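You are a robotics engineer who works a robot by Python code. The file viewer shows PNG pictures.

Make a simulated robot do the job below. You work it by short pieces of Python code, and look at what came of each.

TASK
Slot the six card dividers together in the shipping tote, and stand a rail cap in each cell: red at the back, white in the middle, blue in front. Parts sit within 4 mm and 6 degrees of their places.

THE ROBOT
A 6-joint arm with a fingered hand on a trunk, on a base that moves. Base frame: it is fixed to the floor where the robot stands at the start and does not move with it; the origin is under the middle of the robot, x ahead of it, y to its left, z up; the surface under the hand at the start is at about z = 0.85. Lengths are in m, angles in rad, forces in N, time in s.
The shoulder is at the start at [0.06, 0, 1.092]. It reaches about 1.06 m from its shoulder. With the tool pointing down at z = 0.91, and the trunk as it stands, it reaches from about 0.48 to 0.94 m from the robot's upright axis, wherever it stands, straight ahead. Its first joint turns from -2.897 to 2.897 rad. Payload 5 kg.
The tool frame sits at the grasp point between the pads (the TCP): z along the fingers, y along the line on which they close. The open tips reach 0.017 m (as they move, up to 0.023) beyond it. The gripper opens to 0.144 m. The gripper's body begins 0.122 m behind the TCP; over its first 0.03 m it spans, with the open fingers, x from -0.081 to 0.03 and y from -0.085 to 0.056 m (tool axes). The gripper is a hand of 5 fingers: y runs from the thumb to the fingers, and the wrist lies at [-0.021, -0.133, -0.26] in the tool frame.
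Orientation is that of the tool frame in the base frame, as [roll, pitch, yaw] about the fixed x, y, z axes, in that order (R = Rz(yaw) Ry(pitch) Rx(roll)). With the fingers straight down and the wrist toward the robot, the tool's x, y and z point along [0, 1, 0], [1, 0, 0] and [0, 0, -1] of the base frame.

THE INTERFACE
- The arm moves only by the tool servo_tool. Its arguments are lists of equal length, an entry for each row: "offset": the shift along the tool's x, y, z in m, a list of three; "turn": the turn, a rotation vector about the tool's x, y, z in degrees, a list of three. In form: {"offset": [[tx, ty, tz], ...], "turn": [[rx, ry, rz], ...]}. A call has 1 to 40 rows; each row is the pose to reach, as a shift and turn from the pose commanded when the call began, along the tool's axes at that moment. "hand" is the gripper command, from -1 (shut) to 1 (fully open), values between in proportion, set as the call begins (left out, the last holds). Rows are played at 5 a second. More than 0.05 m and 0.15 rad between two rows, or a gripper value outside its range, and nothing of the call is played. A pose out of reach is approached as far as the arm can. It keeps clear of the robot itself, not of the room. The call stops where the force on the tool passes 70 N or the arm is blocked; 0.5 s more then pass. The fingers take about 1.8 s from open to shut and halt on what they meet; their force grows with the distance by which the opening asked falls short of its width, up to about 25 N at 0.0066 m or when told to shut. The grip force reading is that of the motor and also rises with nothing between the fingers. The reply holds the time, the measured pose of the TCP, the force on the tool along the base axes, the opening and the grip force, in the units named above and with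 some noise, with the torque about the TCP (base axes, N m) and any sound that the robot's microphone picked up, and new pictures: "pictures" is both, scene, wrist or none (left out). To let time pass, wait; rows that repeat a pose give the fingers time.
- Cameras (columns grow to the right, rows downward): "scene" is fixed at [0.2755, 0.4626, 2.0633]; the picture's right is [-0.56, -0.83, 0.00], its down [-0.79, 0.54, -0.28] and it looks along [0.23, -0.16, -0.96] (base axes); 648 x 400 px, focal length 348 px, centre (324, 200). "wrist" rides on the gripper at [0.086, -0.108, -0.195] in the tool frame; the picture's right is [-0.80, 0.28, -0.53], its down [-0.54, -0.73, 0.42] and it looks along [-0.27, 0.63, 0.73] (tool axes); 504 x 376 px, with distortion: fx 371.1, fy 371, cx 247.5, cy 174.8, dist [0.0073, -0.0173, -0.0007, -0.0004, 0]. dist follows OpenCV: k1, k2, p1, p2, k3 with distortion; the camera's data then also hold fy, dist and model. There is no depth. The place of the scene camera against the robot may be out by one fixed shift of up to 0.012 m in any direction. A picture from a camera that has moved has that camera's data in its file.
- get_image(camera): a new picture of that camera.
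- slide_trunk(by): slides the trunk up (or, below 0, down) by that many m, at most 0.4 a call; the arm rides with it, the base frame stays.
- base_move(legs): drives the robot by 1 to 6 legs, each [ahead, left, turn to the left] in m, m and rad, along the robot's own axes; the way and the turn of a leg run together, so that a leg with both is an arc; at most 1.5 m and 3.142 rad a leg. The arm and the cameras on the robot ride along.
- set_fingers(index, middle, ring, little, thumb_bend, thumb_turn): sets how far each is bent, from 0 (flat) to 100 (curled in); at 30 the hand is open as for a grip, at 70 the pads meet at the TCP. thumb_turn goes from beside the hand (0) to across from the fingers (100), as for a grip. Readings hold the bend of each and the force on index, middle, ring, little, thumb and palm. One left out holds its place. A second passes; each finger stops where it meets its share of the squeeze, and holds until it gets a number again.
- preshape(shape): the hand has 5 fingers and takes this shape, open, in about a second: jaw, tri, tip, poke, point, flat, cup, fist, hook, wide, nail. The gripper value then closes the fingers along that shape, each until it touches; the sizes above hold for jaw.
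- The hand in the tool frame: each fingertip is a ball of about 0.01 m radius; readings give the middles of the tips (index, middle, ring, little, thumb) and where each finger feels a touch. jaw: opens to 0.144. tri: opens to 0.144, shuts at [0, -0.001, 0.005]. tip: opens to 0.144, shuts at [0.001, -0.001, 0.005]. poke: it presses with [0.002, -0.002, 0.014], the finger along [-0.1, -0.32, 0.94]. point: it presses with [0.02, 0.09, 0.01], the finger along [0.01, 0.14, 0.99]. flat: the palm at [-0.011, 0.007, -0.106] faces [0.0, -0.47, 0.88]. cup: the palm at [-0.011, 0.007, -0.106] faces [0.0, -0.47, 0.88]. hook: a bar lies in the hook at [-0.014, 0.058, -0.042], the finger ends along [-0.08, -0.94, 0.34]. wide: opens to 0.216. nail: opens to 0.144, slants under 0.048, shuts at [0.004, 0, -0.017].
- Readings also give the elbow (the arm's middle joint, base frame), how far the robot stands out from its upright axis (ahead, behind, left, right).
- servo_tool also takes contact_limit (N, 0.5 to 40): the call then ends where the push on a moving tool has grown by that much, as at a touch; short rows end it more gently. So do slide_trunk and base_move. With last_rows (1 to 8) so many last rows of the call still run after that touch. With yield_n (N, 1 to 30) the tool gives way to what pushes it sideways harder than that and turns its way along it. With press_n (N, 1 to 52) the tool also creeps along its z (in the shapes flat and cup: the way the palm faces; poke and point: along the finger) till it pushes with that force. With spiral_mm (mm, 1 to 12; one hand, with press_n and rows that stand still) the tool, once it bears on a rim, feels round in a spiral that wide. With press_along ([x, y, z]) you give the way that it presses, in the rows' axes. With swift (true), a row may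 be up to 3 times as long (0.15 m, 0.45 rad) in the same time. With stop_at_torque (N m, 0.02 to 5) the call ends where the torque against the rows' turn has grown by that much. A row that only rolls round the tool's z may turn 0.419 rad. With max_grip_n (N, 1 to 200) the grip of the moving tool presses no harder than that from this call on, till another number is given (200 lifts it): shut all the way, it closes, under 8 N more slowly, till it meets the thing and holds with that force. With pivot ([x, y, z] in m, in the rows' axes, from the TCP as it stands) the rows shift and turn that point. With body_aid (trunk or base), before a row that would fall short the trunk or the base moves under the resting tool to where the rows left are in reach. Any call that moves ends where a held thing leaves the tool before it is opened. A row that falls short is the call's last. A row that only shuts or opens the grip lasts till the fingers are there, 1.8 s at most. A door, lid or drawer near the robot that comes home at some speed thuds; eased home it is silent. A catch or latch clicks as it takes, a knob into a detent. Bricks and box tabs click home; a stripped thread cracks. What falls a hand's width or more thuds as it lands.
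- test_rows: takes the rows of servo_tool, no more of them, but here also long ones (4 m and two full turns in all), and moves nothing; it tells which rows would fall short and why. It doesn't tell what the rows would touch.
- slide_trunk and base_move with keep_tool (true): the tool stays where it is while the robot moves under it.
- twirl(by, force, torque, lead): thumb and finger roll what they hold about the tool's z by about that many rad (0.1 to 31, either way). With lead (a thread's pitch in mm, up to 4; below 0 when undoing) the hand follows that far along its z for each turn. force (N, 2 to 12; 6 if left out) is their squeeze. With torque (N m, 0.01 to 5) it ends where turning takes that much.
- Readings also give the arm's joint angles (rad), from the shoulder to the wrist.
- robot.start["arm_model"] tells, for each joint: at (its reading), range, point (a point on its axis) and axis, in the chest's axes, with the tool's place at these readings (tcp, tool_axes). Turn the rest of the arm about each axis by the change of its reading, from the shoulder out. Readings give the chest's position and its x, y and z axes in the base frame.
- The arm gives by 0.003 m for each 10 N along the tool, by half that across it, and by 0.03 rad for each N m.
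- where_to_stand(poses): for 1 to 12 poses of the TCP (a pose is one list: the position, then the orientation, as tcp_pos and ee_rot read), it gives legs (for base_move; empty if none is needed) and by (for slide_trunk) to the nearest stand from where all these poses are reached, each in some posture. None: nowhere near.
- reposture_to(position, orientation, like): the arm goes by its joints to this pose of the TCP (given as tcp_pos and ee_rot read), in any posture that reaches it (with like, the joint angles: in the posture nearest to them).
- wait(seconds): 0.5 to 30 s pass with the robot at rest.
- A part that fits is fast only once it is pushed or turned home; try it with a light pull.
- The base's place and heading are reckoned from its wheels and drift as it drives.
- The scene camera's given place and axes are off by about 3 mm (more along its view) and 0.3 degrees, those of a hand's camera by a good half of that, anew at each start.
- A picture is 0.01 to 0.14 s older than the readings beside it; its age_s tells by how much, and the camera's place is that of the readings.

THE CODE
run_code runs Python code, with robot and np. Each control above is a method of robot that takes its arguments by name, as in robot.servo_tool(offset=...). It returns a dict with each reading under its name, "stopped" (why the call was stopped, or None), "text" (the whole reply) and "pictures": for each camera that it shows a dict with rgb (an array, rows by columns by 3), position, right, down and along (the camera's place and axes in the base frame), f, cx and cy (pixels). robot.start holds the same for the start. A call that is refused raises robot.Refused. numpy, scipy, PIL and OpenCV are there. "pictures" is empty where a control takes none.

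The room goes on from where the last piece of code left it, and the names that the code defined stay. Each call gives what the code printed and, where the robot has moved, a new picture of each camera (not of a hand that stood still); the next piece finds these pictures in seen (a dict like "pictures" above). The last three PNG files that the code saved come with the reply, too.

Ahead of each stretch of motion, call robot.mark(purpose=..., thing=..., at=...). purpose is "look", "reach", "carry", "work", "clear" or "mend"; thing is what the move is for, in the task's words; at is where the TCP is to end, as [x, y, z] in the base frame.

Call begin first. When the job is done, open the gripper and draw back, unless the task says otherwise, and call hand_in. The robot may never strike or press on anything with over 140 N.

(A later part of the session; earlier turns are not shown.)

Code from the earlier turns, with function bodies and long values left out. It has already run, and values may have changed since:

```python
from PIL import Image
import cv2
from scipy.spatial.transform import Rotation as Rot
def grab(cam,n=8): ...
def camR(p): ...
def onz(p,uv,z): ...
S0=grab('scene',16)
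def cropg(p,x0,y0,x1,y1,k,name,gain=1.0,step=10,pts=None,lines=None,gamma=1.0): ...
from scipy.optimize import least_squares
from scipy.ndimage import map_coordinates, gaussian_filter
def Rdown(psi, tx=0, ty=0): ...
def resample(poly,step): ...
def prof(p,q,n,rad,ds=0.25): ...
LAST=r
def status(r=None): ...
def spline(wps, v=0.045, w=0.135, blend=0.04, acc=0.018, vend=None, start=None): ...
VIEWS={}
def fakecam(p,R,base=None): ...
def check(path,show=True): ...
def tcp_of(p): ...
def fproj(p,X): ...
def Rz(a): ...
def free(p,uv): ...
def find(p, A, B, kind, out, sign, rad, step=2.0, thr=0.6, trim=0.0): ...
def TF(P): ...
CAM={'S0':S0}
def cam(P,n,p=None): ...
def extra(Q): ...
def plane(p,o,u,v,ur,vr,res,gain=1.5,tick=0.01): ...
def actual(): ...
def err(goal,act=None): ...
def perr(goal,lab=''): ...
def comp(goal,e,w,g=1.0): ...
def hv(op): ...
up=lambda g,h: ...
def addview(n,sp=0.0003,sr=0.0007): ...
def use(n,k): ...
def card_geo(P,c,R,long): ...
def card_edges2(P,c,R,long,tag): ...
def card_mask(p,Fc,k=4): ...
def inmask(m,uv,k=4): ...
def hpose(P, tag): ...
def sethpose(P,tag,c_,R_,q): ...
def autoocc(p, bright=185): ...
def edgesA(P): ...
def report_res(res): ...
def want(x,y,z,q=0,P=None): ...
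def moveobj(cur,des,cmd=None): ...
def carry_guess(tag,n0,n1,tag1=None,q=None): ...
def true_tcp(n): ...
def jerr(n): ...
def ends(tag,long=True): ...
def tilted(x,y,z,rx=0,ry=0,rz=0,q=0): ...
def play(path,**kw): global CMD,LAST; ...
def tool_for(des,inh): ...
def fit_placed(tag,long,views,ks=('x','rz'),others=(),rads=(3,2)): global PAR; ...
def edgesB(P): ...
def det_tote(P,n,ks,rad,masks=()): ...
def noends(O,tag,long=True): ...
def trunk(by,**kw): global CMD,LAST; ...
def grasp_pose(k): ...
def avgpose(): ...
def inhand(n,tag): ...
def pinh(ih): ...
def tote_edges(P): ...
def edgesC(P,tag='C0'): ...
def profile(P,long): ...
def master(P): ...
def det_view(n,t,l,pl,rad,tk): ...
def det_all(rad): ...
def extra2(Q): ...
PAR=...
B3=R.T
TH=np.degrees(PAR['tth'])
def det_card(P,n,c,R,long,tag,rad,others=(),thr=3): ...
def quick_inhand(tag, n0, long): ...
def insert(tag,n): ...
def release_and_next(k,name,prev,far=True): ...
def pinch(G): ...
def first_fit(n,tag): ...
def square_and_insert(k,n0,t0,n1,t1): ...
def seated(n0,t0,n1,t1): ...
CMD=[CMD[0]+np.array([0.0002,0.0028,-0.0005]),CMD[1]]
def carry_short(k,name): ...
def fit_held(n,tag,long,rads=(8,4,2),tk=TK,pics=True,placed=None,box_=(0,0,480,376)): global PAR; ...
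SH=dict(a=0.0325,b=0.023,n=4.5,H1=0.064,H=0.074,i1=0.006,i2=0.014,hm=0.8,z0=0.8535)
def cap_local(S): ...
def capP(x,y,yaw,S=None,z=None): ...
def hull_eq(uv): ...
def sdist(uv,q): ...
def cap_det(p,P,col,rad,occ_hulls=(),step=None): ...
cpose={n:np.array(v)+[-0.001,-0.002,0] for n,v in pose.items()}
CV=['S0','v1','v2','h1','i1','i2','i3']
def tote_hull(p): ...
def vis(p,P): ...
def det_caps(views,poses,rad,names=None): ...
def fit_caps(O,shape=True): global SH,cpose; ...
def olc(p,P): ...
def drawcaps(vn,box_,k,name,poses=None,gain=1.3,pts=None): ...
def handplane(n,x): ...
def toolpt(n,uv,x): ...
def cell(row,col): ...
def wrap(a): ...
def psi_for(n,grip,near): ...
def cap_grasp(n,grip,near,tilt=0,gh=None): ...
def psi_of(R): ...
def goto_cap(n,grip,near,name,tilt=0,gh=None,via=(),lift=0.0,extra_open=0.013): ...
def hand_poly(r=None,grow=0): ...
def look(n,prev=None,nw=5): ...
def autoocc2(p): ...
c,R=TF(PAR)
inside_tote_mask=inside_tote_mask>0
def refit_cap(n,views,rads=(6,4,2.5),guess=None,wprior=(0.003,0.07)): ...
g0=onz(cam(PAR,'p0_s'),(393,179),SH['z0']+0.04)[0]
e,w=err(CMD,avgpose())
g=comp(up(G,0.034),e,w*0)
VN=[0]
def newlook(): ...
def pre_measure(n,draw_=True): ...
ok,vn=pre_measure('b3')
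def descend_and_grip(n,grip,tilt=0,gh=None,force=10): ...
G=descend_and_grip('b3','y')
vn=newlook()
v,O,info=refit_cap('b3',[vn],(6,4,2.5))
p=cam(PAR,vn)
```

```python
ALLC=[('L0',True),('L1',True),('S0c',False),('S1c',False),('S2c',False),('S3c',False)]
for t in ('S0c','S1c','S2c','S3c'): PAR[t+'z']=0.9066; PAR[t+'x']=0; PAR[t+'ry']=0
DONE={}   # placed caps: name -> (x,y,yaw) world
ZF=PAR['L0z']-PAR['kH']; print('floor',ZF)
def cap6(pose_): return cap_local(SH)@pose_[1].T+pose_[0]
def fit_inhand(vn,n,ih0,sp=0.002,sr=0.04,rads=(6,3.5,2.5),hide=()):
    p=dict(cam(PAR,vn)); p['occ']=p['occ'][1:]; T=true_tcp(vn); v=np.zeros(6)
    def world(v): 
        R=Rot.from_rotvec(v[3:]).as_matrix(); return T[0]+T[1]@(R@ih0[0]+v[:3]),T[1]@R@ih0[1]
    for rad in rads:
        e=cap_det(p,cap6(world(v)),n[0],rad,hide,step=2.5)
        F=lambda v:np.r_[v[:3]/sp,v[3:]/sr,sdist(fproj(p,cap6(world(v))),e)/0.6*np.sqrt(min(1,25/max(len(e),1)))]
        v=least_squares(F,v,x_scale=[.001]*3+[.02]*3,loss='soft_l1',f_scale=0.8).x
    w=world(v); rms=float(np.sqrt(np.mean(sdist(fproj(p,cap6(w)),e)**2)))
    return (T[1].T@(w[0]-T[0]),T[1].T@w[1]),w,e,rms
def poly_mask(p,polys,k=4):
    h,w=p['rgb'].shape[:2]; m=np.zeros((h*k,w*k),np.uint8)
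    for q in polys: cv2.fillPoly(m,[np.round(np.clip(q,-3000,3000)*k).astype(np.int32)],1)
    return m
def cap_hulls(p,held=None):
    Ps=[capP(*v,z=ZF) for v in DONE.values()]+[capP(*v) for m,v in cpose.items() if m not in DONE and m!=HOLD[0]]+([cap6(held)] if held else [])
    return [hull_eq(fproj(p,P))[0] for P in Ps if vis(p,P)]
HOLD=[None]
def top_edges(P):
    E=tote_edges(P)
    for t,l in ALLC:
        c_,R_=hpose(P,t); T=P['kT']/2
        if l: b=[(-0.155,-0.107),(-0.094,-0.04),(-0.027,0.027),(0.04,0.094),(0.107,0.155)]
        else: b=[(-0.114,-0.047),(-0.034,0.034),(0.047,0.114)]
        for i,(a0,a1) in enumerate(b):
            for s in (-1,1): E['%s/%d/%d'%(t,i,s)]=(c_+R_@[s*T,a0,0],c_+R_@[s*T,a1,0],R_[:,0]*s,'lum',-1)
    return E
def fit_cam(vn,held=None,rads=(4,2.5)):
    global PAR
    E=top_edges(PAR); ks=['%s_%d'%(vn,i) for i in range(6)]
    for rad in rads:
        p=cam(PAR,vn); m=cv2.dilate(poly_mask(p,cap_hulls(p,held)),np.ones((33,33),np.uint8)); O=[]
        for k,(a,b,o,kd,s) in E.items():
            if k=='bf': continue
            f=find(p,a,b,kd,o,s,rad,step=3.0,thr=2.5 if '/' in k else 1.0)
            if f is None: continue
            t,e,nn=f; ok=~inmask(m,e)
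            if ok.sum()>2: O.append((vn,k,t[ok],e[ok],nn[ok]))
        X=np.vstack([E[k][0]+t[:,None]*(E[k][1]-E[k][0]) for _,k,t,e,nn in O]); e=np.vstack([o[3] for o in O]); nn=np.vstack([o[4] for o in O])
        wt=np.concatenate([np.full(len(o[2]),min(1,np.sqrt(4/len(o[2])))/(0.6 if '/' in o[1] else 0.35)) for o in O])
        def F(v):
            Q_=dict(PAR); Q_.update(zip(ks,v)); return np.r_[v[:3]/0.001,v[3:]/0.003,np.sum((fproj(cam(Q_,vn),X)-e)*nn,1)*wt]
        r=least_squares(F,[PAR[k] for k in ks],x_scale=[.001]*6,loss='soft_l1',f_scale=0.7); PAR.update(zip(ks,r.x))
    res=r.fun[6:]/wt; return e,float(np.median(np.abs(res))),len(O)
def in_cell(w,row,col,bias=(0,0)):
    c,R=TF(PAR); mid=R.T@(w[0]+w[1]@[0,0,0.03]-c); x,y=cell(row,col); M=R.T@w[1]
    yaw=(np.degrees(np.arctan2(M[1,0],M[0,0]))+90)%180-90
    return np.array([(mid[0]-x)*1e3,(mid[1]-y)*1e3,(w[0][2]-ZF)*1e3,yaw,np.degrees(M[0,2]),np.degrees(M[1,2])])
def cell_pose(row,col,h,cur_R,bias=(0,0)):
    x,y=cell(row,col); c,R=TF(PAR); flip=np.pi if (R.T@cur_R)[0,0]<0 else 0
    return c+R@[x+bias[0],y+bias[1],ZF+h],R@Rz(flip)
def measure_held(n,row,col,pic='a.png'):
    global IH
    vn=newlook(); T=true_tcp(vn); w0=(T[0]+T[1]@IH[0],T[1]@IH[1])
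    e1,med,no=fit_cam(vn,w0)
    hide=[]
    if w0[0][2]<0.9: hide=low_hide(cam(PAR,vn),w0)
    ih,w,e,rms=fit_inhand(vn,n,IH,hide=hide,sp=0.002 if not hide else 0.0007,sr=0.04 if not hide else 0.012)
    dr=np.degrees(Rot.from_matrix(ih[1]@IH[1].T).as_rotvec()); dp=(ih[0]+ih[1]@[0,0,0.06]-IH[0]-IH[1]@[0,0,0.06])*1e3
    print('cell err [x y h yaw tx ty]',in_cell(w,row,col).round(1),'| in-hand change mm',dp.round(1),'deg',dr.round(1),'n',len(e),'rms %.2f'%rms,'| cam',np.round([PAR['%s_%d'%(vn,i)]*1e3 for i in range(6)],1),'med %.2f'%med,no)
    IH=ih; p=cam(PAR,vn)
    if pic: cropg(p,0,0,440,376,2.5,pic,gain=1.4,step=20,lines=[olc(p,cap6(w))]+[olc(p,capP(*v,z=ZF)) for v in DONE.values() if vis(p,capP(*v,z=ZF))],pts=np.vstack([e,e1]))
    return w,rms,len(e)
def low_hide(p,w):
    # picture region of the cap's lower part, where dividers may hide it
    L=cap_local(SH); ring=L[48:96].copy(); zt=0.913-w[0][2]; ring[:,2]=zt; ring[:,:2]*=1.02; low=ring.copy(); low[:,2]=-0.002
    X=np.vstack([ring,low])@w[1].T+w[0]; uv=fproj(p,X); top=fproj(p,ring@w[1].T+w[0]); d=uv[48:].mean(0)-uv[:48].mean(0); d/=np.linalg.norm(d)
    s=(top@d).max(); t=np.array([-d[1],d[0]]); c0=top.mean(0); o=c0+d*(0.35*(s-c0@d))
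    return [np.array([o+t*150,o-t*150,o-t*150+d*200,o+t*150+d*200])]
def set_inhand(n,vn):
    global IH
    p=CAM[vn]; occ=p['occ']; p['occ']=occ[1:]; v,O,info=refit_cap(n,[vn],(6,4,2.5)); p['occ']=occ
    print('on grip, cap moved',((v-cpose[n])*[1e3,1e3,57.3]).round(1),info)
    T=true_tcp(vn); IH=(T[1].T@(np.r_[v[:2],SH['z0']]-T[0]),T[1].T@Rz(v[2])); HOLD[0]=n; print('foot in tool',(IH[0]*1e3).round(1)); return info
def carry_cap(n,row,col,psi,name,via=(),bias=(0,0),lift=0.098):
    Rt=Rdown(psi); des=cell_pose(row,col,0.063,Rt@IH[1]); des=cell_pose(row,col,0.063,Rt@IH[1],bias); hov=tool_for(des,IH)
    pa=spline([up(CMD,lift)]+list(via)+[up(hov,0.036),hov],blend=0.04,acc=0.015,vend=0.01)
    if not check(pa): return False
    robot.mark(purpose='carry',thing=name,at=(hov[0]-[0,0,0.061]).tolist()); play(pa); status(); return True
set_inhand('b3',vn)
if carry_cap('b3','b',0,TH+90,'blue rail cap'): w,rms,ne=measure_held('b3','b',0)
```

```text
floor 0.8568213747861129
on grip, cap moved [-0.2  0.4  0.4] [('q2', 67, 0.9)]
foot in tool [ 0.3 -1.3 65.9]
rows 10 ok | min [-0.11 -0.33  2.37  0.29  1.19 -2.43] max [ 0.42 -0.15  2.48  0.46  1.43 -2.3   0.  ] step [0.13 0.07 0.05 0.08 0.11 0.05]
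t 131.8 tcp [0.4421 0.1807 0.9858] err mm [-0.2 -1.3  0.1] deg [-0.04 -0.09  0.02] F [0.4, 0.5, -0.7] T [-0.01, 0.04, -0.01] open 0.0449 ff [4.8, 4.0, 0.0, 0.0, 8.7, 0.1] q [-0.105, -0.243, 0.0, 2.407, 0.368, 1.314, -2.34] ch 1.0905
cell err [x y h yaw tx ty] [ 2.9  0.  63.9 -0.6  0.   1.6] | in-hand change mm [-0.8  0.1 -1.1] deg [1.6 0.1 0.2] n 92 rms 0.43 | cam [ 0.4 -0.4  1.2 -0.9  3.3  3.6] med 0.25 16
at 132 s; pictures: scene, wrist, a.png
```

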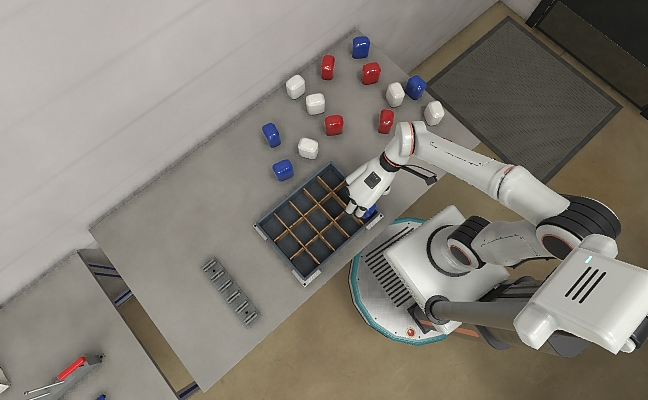

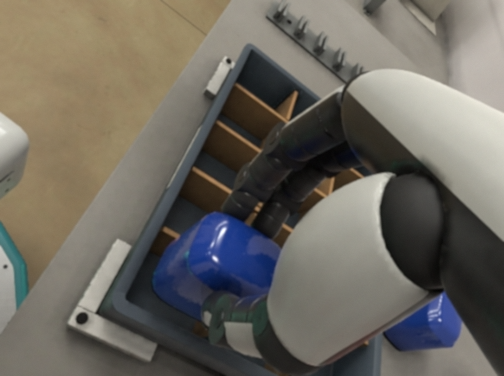

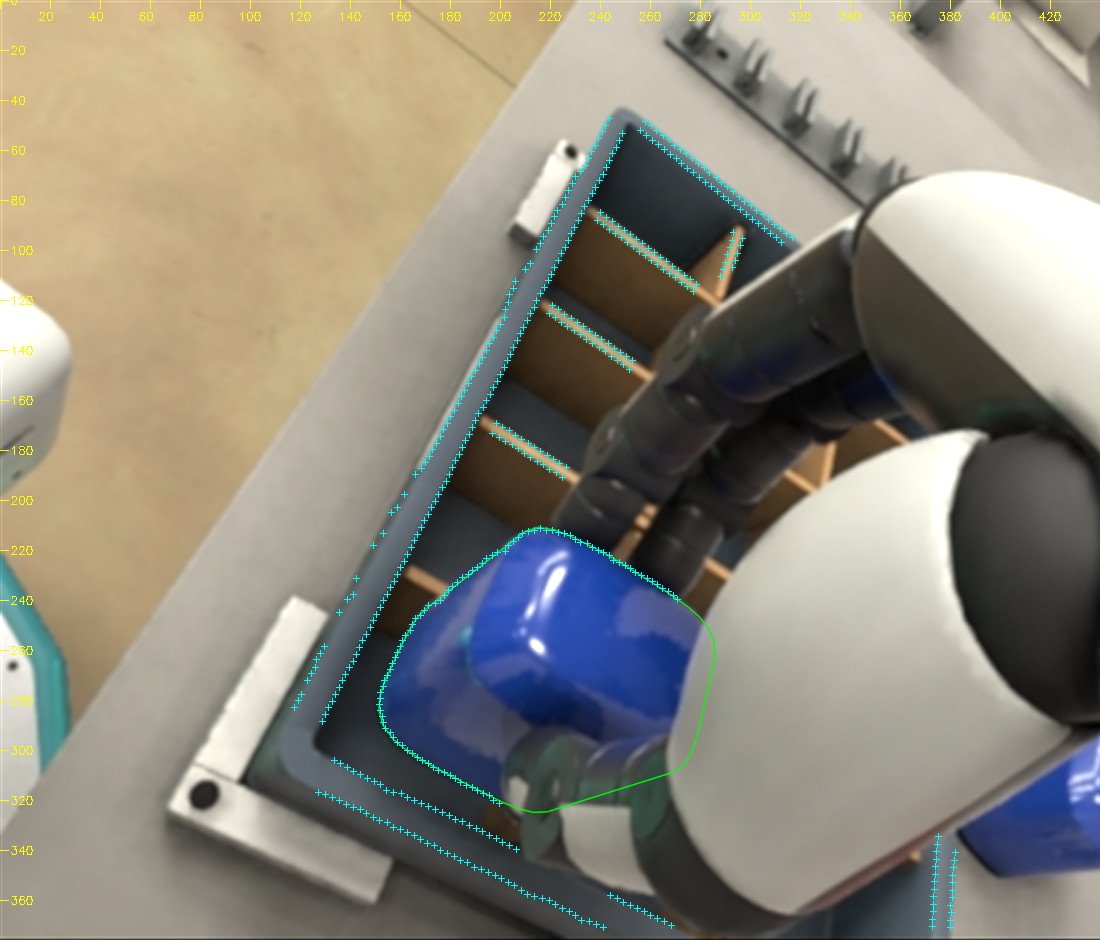

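```python
cp_old=dict(cpose); b3new=cpose['b3'].copy()
Oold=[o for o in det_caps(CV,{**cpose,'b3':np.array([0.4952,-0.0336,b3new[2]])},2.5) if o[1] in('b1','b2','w1','r2','r4','b5','w5','r1')]
def det_one(vn,n,only_thumb=False,rad=3):
    p=dict(cam(PAR,vn)); 
    if only_thumb: p['occ']=p['occ'][1:]
    return (vn,n,cap_det(p,capP(*cpose[n]),n[0],rad,step=2.5))
shk2=['a','b','n','H1','H','i1','i2','hm']
for it in range(2):
    O=Oold+[det_one('p0','b3'),det_one('q1','b3'),det_one('q2','b3',True)]
    ns=sorted({o[1] for o in O}); vs=['p0','q1','q2']; vk=['%s_%d'%(v,i) for v in vs for i in range(3)]
    x0=np.r_[[SH[k] for k in shk2],[PAR[k] for k in vk],np.concatenate([cpose[n] for n in ns])]; C0={vn:cam(PAR,vn) for vn in {o[0] for o in O}}
    def F(v):
        S=dict(SH); S.update(zip(shk2,v[:8])); Q_=dict(PAR); Q_.update(zip(vk,v[8:17])); C=dict(C0); C.update({x:cam(Q_,x) for x in vs}); L=cap_local(S)
        out=[v[8:17]/0.001,[(S['i2']-0.014)/0.003,(S['hm']-0.8)/0.1]]
        for vn,n,e in O:
            x,y,a=v[17+3*ns.index(n):20+3*ns.index(n)]
            out.append(sdist(fproj(C[vn],L@Rz(a).T+[x,y,S['z0']]),e)/(0.6 if vn!='S0' else 0.5)*np.sqrt(min(1,(60 if vn in vs else 12)/len(e))))
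        return np.concatenate(out)
    r=least_squares(F,x0,x_scale=np.r_[[.001,.001,.3,.001,.001,.001,.001,.05],[.001]*9,[.001,.001,.03]*len(ns)],loss='soft_l1',f_scale=0.7,max_nfev=25)
    SH.update(zip(shk2,r.x[:8])); PAR.update(zip(vk,r.x[8:17]))
    for i,n in enumerate(ns): cpose[n]=r.x[17+3*i:20+3*i]
    print({k:round(float(v)*(1e3 if k not in('n','hm') else 1),2) for k,v in SH.items()},(r.x[8:17]*1e3).round(1),[np.sqrt(np.mean(sdist(fproj(cam(PAR,vn),capP(*cpose[n])),e)**2)).round(2) for vn,n,e in O[-3:]])
WID={'x':2*SH['a'],'y':2*SH['b']}
T=true_tcp('q2'); v=cpose['b3']; IH=(T[1].T@(np.r_[v[:2],SH['z0']]-T[0]),T[1].T@Rz(v[2])); print((IH[0]*1e3).round(1),np.degrees(Rot.from_matrix(Rdown(90)@IH[1]).as_rotvec()).round(1))
w,rms,ne=measure_held('b3','b',0)
ims=[cropg(cam(PAR,vn),*bx,4,None,gain=1.5,lines=[olc(cam(PAR,vn),capP(*cpose['b3']))]) for vn,bx in (('p0',(105,140,245,270)),('q2',(145,200,285,330)))]
Image.fromarray(np.hstack(ims)).save('b.png')
```

```text
{'a': 32.96, 'b': 24.23, 'n': 3.87, 'H1': 64.17, 'H': 76.42, 'i1': 5.8, 'i2': 13.67, 'hm': 0.79, 'z0': 853.75} [-1.8  0.5  2.7 -0.3  0.2  1.2 -0.7  0.8  2.7] [np.float64(0.55), np.float64(0.49), np.float64(0.4)]
{'a': 32.96, 'b': 24.26, 'n': 3.85, 'H1': 64.13, 'H': 76.41, 'i1': 5.79, 'i2': 13.64, 'hm': 0.79, 'z0': 853.75} [-1.9  0.6  3.  -0.3  0.2  1.  -0.7  0.8  2.7] [np.float64(0.48), np.float64(0.45), np.float64(0.36)]
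[ 1.1 -2.8 63.2] [  0.2   0.  179.5]
cell err [x y h yaw tx ty] [ 2.  -0.9 65.8 -0.5 -0.7 -0.1] | in-hand change mm [-0.4 -0.1 -0.2] deg [-0.1 -0.6 -0.8] n 90 rms 0.37 | cam [ 0.4 -0.5  1.1 -1.3  3.1  4.2] med 0.25 17
at 132 s; pictures: a.png, b.png
```

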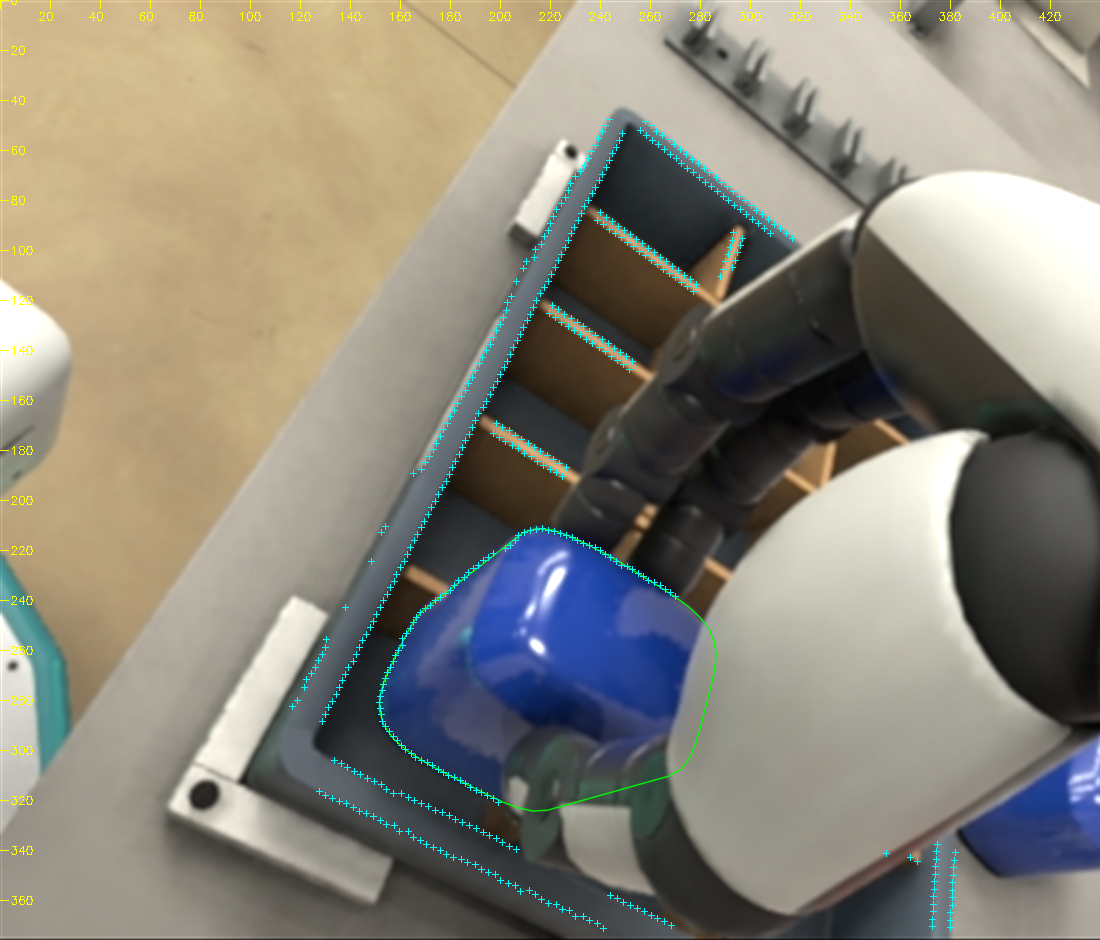

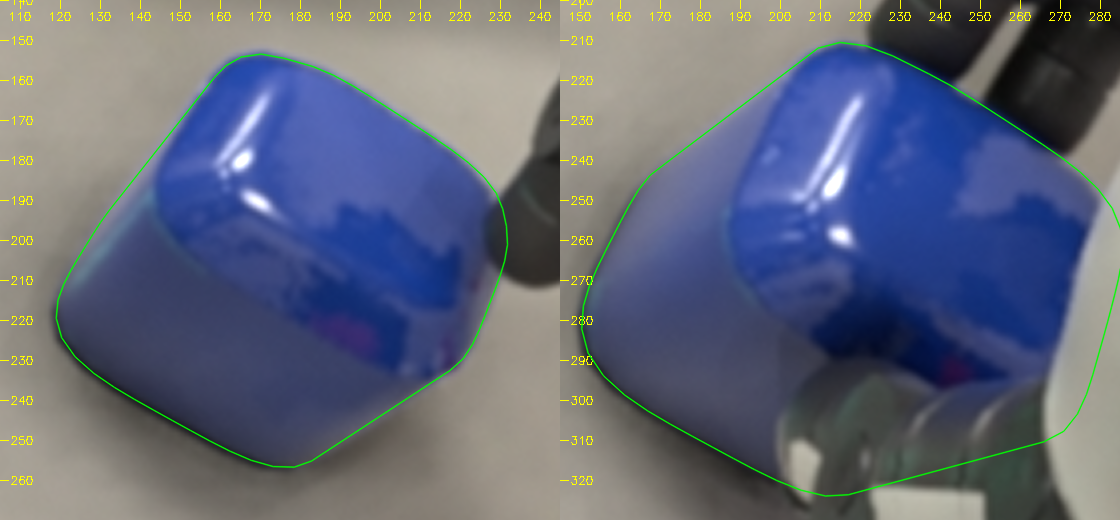

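```python
for k in vk: PAR[k]=0
for it in range(2):
    O=Oold+[det_one('p0','b3'),det_one('q1','b3'),det_one('q2','b3',True)]
    x0=np.r_[[SH[k] for k in shk2],[PAR[k] for k in vk],np.concatenate([cpose[n] for n in ns]),0,0]
    def F(v):
        S=dict(SH); S.update(zip(shk2,v[:8])); Q_=dict(PAR); Q_.update(zip(vk,v[8:17])); C=dict(C0); C.update({x:cam(Q_,x) for x in vs}); L=cap_local(S)
        out=[v[8:17]/0.0004,[(S['i2']-0.014)/0.003,(S['hm']-0.8)/0.1,(S['b']-0.0247)/0.0002],v[-2:]/0.5]
        for vn,n,e in O:
            x,y,a=v[17+3*ns.index(n):20+3*ns.index(n)]
            out.append((sdist(fproj(C[vn],L@Rz(a).T+[x,y,S['z0']]),e)-v[-1 if vn=='S0' else -2])/(0.6 if vn!='S0' else 0.5)*np.sqrt(min(1,(60 if vn in vs else 6)/len(e))))
        return np.concatenate(out)
    r=least_squares(F,x0,x_scale=np.r_[[.001,.001,.3,.001,.001,.001,.001,.05],[.001]*9,[.001,.001,.03]*len(ns),.3,.3],loss='soft_l1',f_scale=1.0,max_nfev=25)
    SH.update(zip(shk2,r.x[:8])); PAR.update(zip(vk,r.x[8:17]))
    for i,n in enumerate(ns): cpose[n]=r.x[17+3*i:20+3*i]
    print({k:round(float(v)*(1e3 if k not in('n','hm') else 1),2) for k,v in SH.items()},(r.x[8:17]*1e3).round(1),r.x[-2:],[np.sqrt(np.mean(sdist(fproj(cam(PAR,vn),capP(*cpose[n])),e)**2)).round(2) for vn,n,e in O[-3:]])
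WID={'x':2*SH['a'],'y':2*SH['b']}
T=true_tcp('q2'); v=cpose['b3']; IH=(T[1].T@(np.r_[v[:2],SH['z0']]-T[0]),T[1].T@Rz(v[2])); print((IH[0]*1e3).round(1))
w,rms,ne=measure_held('b3','b',0)
```

```text
{'a': 33.66, 'b': 24.95, 'n': 3.81, 'H1': 64.59, 'H': 77.03, 'i1': 5.65, 'i2': 13.7, 'hm': 0.79, 'z0': 853.75} [-0.8  0.3  0.2  0.3 -0.4 -0.3  0.1  0.1  0.1] [-0.62205346 -0.3391981 ] [np.float64(0.72), np.float64(0.85), np.float64(0.69)]
{'a': 33.75, 'b': 25.03, 'n': 3.78, 'H1': 64.38, 'H': 77.1, 'i1': 5.96, 'i2': 13.88, 'hm': 0.8, 'z0': 853.75} [-0.9  0.3  0.3  0.3 -0.4 -0.3  0.1  0.1  0.1] [-0.63966134 -0.3487742 ] [np.float64(0.73), np.float64(0.86), np.float64(0.75)]
[ 0.2 -1.7 65.8]
cell err [x y h yaw tx ty] [ 3.6  0.5 62.5 -0.9 -1.  -0.7] | in-hand change mm [-0.9 -0.2  0.5] deg [-0.7 -0.9 -0.6] n 91 rms 0.38 | cam [ 0.5 -0.4  1.1 -1.   3.   4. ] med 0.25 17
at 132 s; pictures: a.png
```

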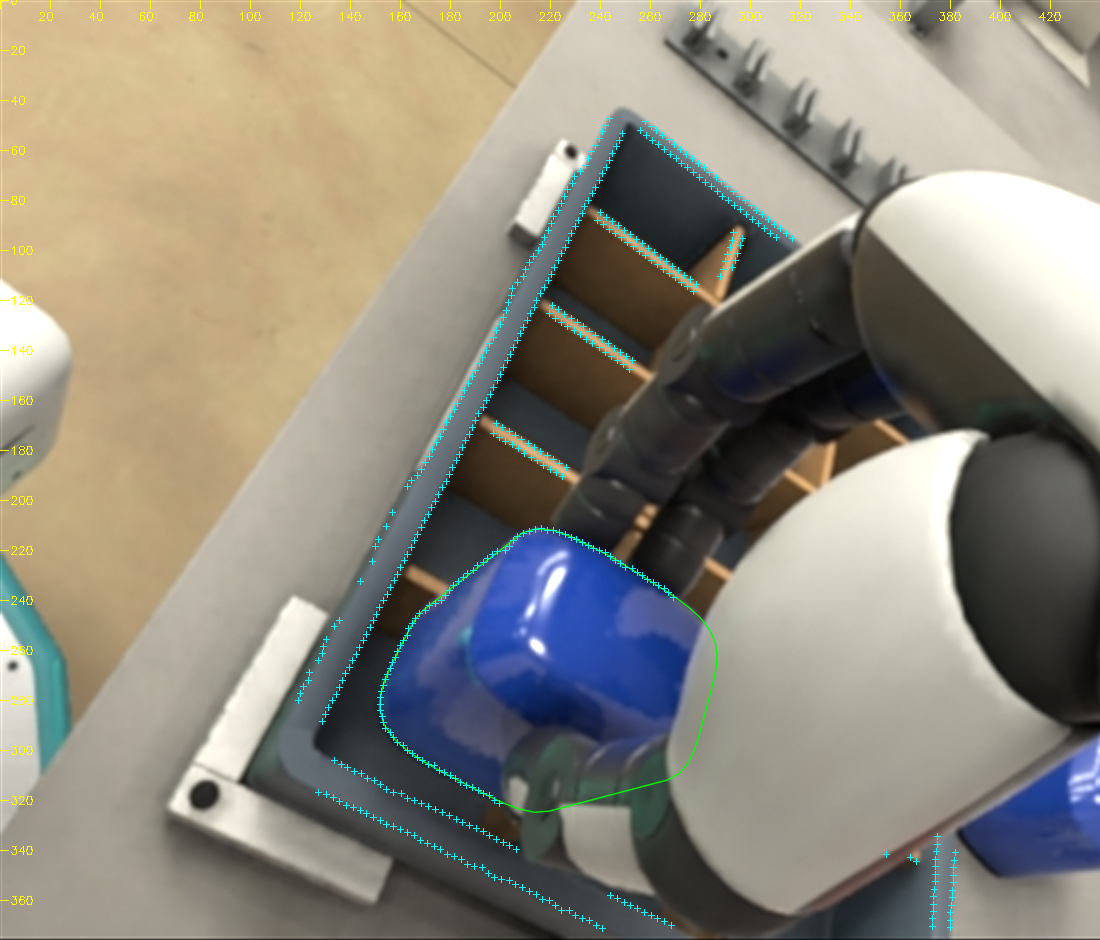

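```python
def cap_det(p,P,col,rad,occ_hulls=(),step=None):
    c=(P-p['position'])@camR(p)
    if (c[:,2]<0.05).any() or (np.hypot(c[:,0],c[:,1])>1.2*c[:,2]).all(): return np.zeros((0,2))
    wr='dist' in p; uv=fproj(p,P); q,n=resample(hull_eq(uv)[0],step or (3.0 if wr else 1.0))
    ok=free(p,q)
    for h in occ_hulls: ok&=sdist(h,q)>(3 if wr else 1.5)
    q,n=q[ok],n[ok]
    if len(q)<3: return np.zeros((0,2))
    s,v=prof(p,q,n,rad,0.2)
    if col=='w': ch=v.mean(2); thr=2.5
    elif col=='r': ch=v[...,0]-(v[...,1]+v[...,2])/2; thr=4
    else: ch=v[...,2]-(v[...,1]+v[...,0])/2; thr=4
    g=gaussian_filter(-np.gradient(ch,axis=1)/0.2,(0,2.0),mode='nearest'); i=g.argmax(1); ok=(i>0)&(i<len(s)-1)&(g.max(1)>thr)
    return (q+n*(s[i]+(0.6 if wr else 0.35))[:,None])[ok]
set_inhand('b3','q2'); w,rms,ne=measure_held('b3','b',0,None)
def tips_low(ih):  # lowest fingertip point above the cap's foot
    t=np.array(LAST['fingertips'])[[0,1,4]]; return ((t-ih[0])@ih[1])[:,2]-0.0092
print('tip bottoms above foot',(tips_low(IH)*1e3).round(1),'rim',(PAR['zr']-ZF)*1e3)
def lower(n,row,col,w,h,bias=(0,0)):
    des=cell_pose(row,col,h,w[1],bias); g=moveobj(w,des)
    mid=(np.r_[g[0][:2],CMD[0][2]-0.007],g[1])
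    pa=[mid]+spline([g],start=mid,acc=0.016,vend=0.005)
    if not check(pa,False): check(pa); return False
    play(pa); status(); return True
h=max(0.001,PAR['zr']-ZF+0.0012-tips_low(IH)[2]); print(h)
if lower('b3','b',0,w,h): w,rms,ne=measure_held('b3','b',0); print(LAST['text'].split('touch')[1][:120])
```

```text
on grip, cap moved [ 0.1 -0.1 -0.1] [('q2', 69, 0.4)]
foot in tool [ 0.2 -1.7 65.8]
cell err [x y h yaw tx ty] [ 2.9  0.2 63.3 -0.9 -0.8 -0.1] | in-hand change mm [-0.3 -0.1 -0.1] deg [-0.1 -0.8 -0.6] n 90 rms 0.35 | cam [ 0.8 -0.6  1.  -1.5  2.4  4.9] med 0.26 17
tip bottoms above foot [51.4 51.3 52.4] rim 54.95405567346712
0.003784052395468668
t 133.3 tcp [0.4395 0.1821 0.9255] err mm [-0.3  0.6 -0.8] deg [-0.21  0.05  0.05] F [-0.6, 0.2, -1.7] T [-0.01, -0.01, -0.01] open 0.0451 ff [5.0, 3.4, 0.1, 0.1, 8.8, 0.0] q [-0.11, -0.11, 0.0, 2.461, 0.476, 1.169, -2.435] ch 1.0909
cell err [x y h yaw tx ty] [ 0.2 -0.8  4.2  0.3  0.4  0.3] | in-hand change mm [-0.2  0.  -0.1] deg [ 0.  -0.  -0.1] n 35 rms 0.26 | cam [ 2.5  0.6 -1.  -1.1 -2.8  6.5] med 0.25 19
: [[0.0114, 0.0235, 0.0059], [-0.0119, 0.0229, 0.0048], -, -, [-0.001, -0.0269, 0.0047]]
joint angles: [-0.11, -0.11, 0.
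at 133 s; pictures: scene, wrist, a.png
```

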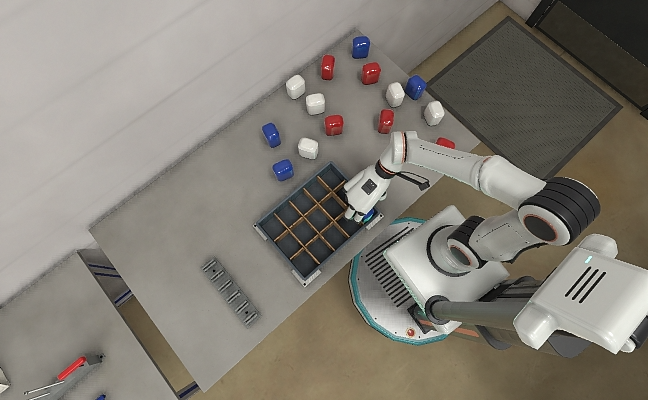

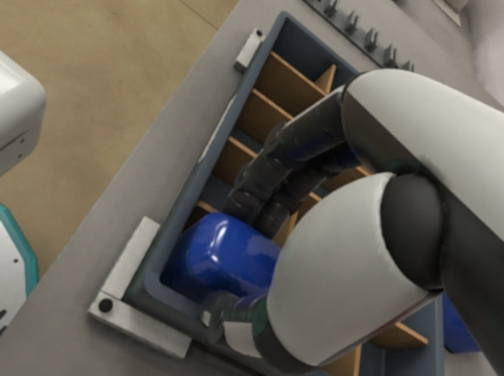

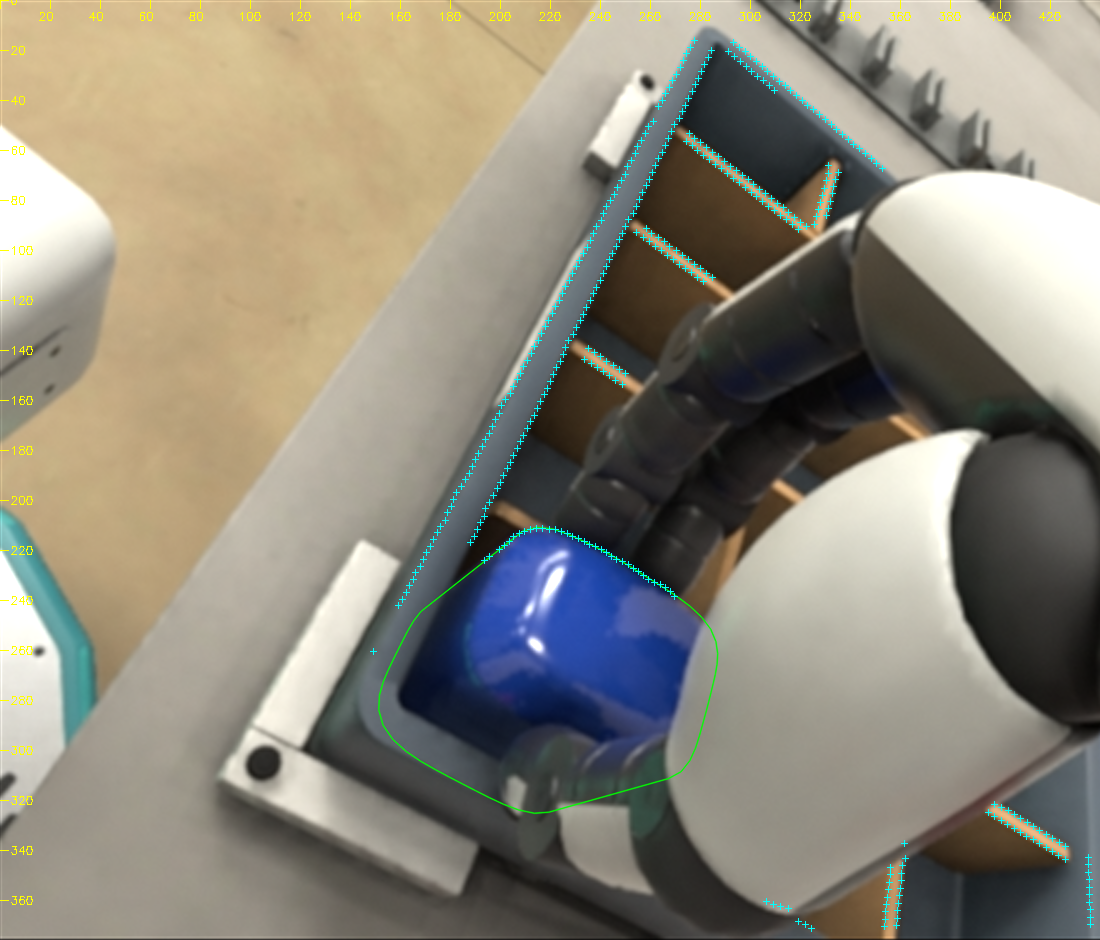

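```python
def fit_placed_cap(n,views,guess,rads=(4,2.5),wp=(0.003,0.06)):
    v=np.array(guess,float); v0=v.copy(); C={}
    for vn in views:
        p=dict(cam(PAR,vn)); C[vn]=p
    for rad in rads:
        O=[]
        for vn,p in C.items():
            wr='dist' in p; P=capP(*v,z=ZF)
            if not vis(p,P): continue
            d=np.linalg.norm(P.mean(0)-p['position']); oc=[]
            for m,u in DONE.items():
                Pm=capP(*u,z=ZF)
                if m!=n and vis(p,Pm) and (np.linalg.norm(Pm.mean(0)-p['position'])<d or m[0]==n[0] or n[0]=='w'): oc.append(hull_eq(fproj(p,Pm[Pm[:,2]>0.9]))[0])
            e=cap_det(p,P,n[0],rad*(1 if wr else 0.45),oc,step=2.5 if wr else 0.8)
            if len(e)==0: continue
            # keep only the outline of the part above the dividers
            L=cap_local(SH); top=L[96:]@Rz(v[2]).T+[v[0],v[1],ZF]; ring=top[:48].copy(); ring[:,2]=0.913
            uvt=fproj(p,np.vstack([top,ring])); full=sdist(fproj(p,P),e); e=e[np.abs(sdist(uvt,e)-full)<(0.4 if wr else 0.15)]
            if len(e)>5: O.append((vn,e))
        if not O: return v,[],[]
        F=lambda v:np.concatenate([(v-v0)/[wp[0],wp[0],wp[1]]]+[sdist(fproj(C[vn],capP(*v,z=ZF)),e)/(0.6 if 'dist' in C[vn] else 0.35)*np.sqrt(min(1,20/len(e))) for vn,e in O])
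        v=least_squares(F,v,x_scale=[.001,.001,.03],loss='soft_l1',f_scale=0.7).x
    return v,O,[(vn,len(e),float(np.sqrt(np.mean(sdist(fproj(C[vn],capP(*v,z=ZF)),e)**2)).round(2))) for vn,e in O]
CELLOF={}
def cap_err(n,v=None):
    v=DONE[n] if v is None else v; return in_cell((np.r_[v[:2],ZF],Rz(v[2])),*CELLOF[n])[[0,1,3]].round(1)
def release(n,row,col,w,grip,extra=0.008,name='rail cap',check_=True):
    robot.mark(purpose='clear',thing=name,at=up(CMD,0.05)[0].tolist())
    play([CMD],hand=hv(WID[grip]+extra)); HOLD[0]=None; CELLOF[n]=(row,col)
    m=w[0]+w[1]@[0,0,0.03]; DONE[n]=np.array([m[0],m[1],np.arctan2(w[1][1,0],w[1][0,0])]); cpose.pop(n,None)
    print([l for l in LAST['text'].split('\n') if 'sound' in l or 'hear' in l],LAST['opening'],LAST['finger forces'])
    if check_:
        vn=newlook(); fit_cam(vn); CAM[vn]['occ']=CAM[vn]['occ'][1:]
        v,O,info=fit_placed_cap(n,[vn],DONE[n],(5,3),(0.002,0.03)); print(n,'settled',cap_err(n,v),info); p=cam(PAR,vn)
        cropg(p,100,140,360,376,3,'a.png',gain=1.5,step=20,lines=[olc(p,capP(*v,z=ZF))],pts=O[0][1] if O else None); return v
v=release('b3','b',0,w,'y',name='blue rail cap')
```

```text
[] 0.058 [0.0, 0.0, 0.0, 0.1, 0.0, 0.0]
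b3 settled [0.7 1.1 0.6] [('q8', 35, 0.36)]
at 135 s; pictures: scene, wrist, a.png
```

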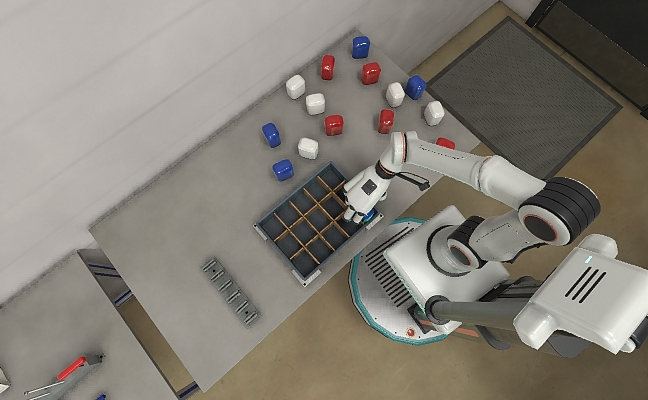

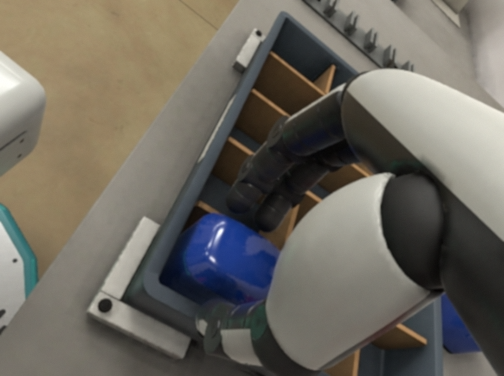

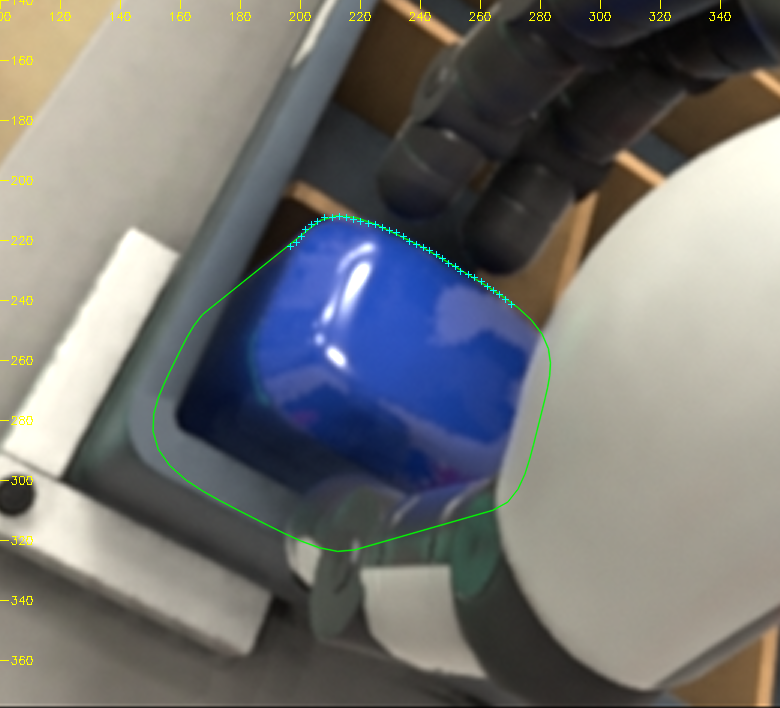

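```python
DONE['b3']=v; GH=0.068
def scene_check(sn,skip=()):
    # where do the caps stand in this scene picture, against where they are believed to be?
    out=[]
    for m in cpose:
        if m in skip or m==HOLD[0]: continue
        p=cam(PAR,sn); uv=fproj(p,np.array([[*cpose[m][:2],0.92]]))
        if not free(p,uv)[0]: continue
        px=p['rgbf'][int(round(uv[0,1]))-2:int(round(uv[0,1]))+3,int(round(uv[0,0]))-2:int(round(uv[0,0]))+3].reshape(-1,3); px=np.median(px,0)
        good={'r':px[0]-px[2]>40,'b':px[2]-px[0]>40,'w':px.mean()>160}[m[0]]
        if not good: out.append(m+'?')
    s=''
    for m in DONE:
        v,O,info=fit_placed_cap(m,[sn],DONE[m],(4,3))
        if info and info[0][1]>20: s+=' %s%s'%(m,cap_err(m,v))
    print('doubt:',out,'| placed by scene:',s)
def pick(n,grip,near,name,**kw):
    G=goto_cap(n,grip,near,name,**kw)
    if G is None: return False
    ok,vn=pre_measure(n); scene_check(vn+'_s',[n]); return ok
ok=pick('b1','x',79,'blue rail cap',lift=0.052); print(ok)
```

```text
rows 12 ok | min [-0.3  -0.19  1.56  0.39  1.04 -2.41] max [-0.11  0.51  2.45  0.48  1.28 -1.8   0.  ] step [0.03 0.09 0.12 0.06 0.07 0.08]
t 138.4 tcp [0.7277 0.327  0.9565] err mm [ 0.7 -0.1  0.7] deg [-0.01 -0.23 -0.02] F [-0.7, -0.1, -0.6] T [0.02, 0.04, 0.01] open 0.078 ff [0.0, 0.0, 0.0, 0.0, 0.0, 0.0] q [-0.302, 0.506, 0.0, 1.569, 0.48, 1.035, -1.808] ch 1.0899
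b1 shift mm [-1.7 -1.1] deg 1.9 [('q9', 97, 0.44), ('q9_s', 45, 0.33)]
doubt: [] | placed by scene:  b3[0.6 0.5 0.3]
True
at 138 s; pictures: scene, wrist, a.png
```

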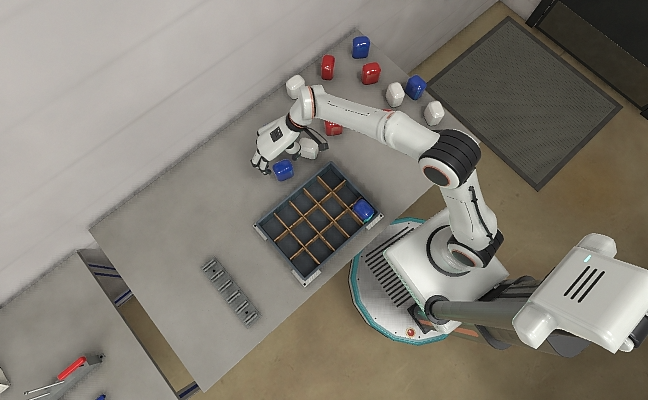

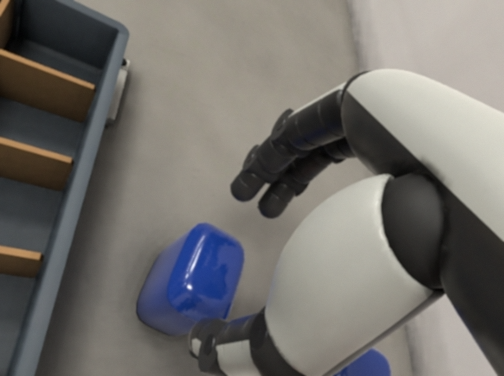

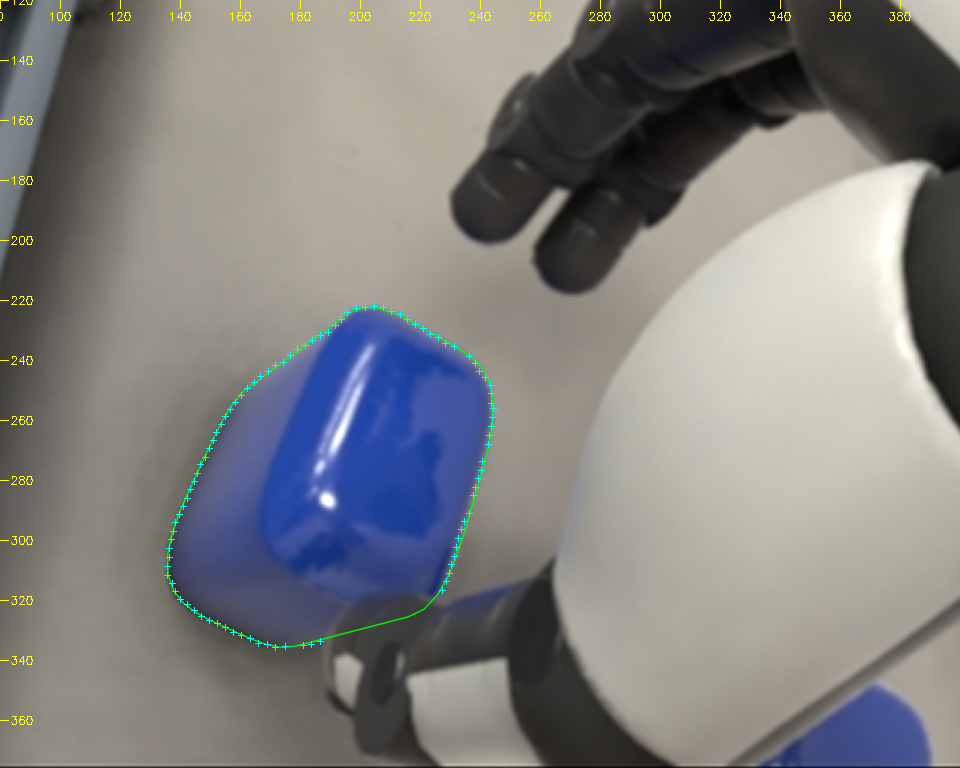

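```python
def cap_grasp(n,grip,near,tilt=0,gh=None):
    R=Rdown(psi_for(n,grip,near),0,tilt)
    return np.array([*cpose[n][:2],SH['z0']+(gh or GH)])+R[:,1]*0.0015-(R[:,2]-[0,0,-1])*0.005,R
def grip_and_carry(n,grip,row,col,psi,name,tilt=0,gh=None,via=(),bias=(0,0),force=10,lift=0.098):
    descend_and_grip(n,grip,tilt,gh,force)
    if abs(LAST['opening']-(WID[grip]-0.003))>0.005: print('unexpected opening'); return None
    vn=newlook(); info=set_inhand(n,vn)
    if not info or info[0][2]>1.2: print('poor fit'); return None
    print('tip bottoms above foot',(tips_low(IH)*1e3).round(1))
    if not carry_cap(n,row,col,psi,name,via,bias,lift): return None
    w,rms,ne=measure_held(n,row,col); return w
w=grip_and_carry('b1','x','b',2,TH,'blue rail cap')
```

```text
grasp err [ 0.7 -1.5 -1.1]
t 141.3 tcp [0.7252 0.3253 0.9214] err mm [ 1.2 -1.9  0.1] deg [-0.22 -0.08  0.07] F [0.5, 0.7, 0.9] T [-0.02, 0.0, 0.01] open 0.0601 ff [5.0, 4.4, 0.0, 0.0, 9.2, 0.1] q [-0.302, 0.553, 0.0, 1.585, 0.522, 1.011, -1.887] ch 1.0899
[[0.0119, 0.0404, 0.0064], [-0.012, 0.0409, 0.0065], [-0.0348, -0.0094, -0.0879], [-0.0507, -0.0093, -0.096], [-0.0002, -0.0425, 0.0037]] 10.0 ['touch: [[0.0118, 0.0322, 0.0065], [-0.0113, 0.0337, 0.0056], -, -, [0.0004, -0.0341, 0.0061]]']
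on grip, cap moved [ 1.  -1.1  0.3] [('q10', 70, 0.46)]
foot in tool [ 0.1 -0.6 68.1]
tip bottoms above foot [52.3 52.2 55.3]
rows 15 ok | min [-1.1  -0.38  1.52 -1.03  0.5  -1.87] max [-0.3   0.53  2.47  0.5   1.16  1.25  0.  ] step [0.13 0.13 0.16 0.33 0.16 0.48]
t 145.5 tcp [0.4268 0.3115 0.9868] err mm [ 0.8 -2.1 -1.1] deg [-0.11  0.21  0.16] F [0.0, -0.2, -0.2] T [0.01, 0.0, 0.0] open 0.0601 ff [4.8, 3.8, 0.1, 0.0, 8.6, 0.0] q [-1.089, -0.326, 0.0, 2.471, -1.018, 0.887, 1.244] ch 1.092
cell err [x y h yaw tx ty] [ 2.  -1.5 61.   0.3 -0.5  0.5] | in-hand change mm [ 0.9 -0.6  0.8] deg [-0.9 -0.9 -0.2] n 91 rms 0.49 | cam [ 2.9 -0.7  1.3 -0.9 -7.2  4.1] med 0.25 29
at 145 s; pictures: scene, wrist, a.png
```

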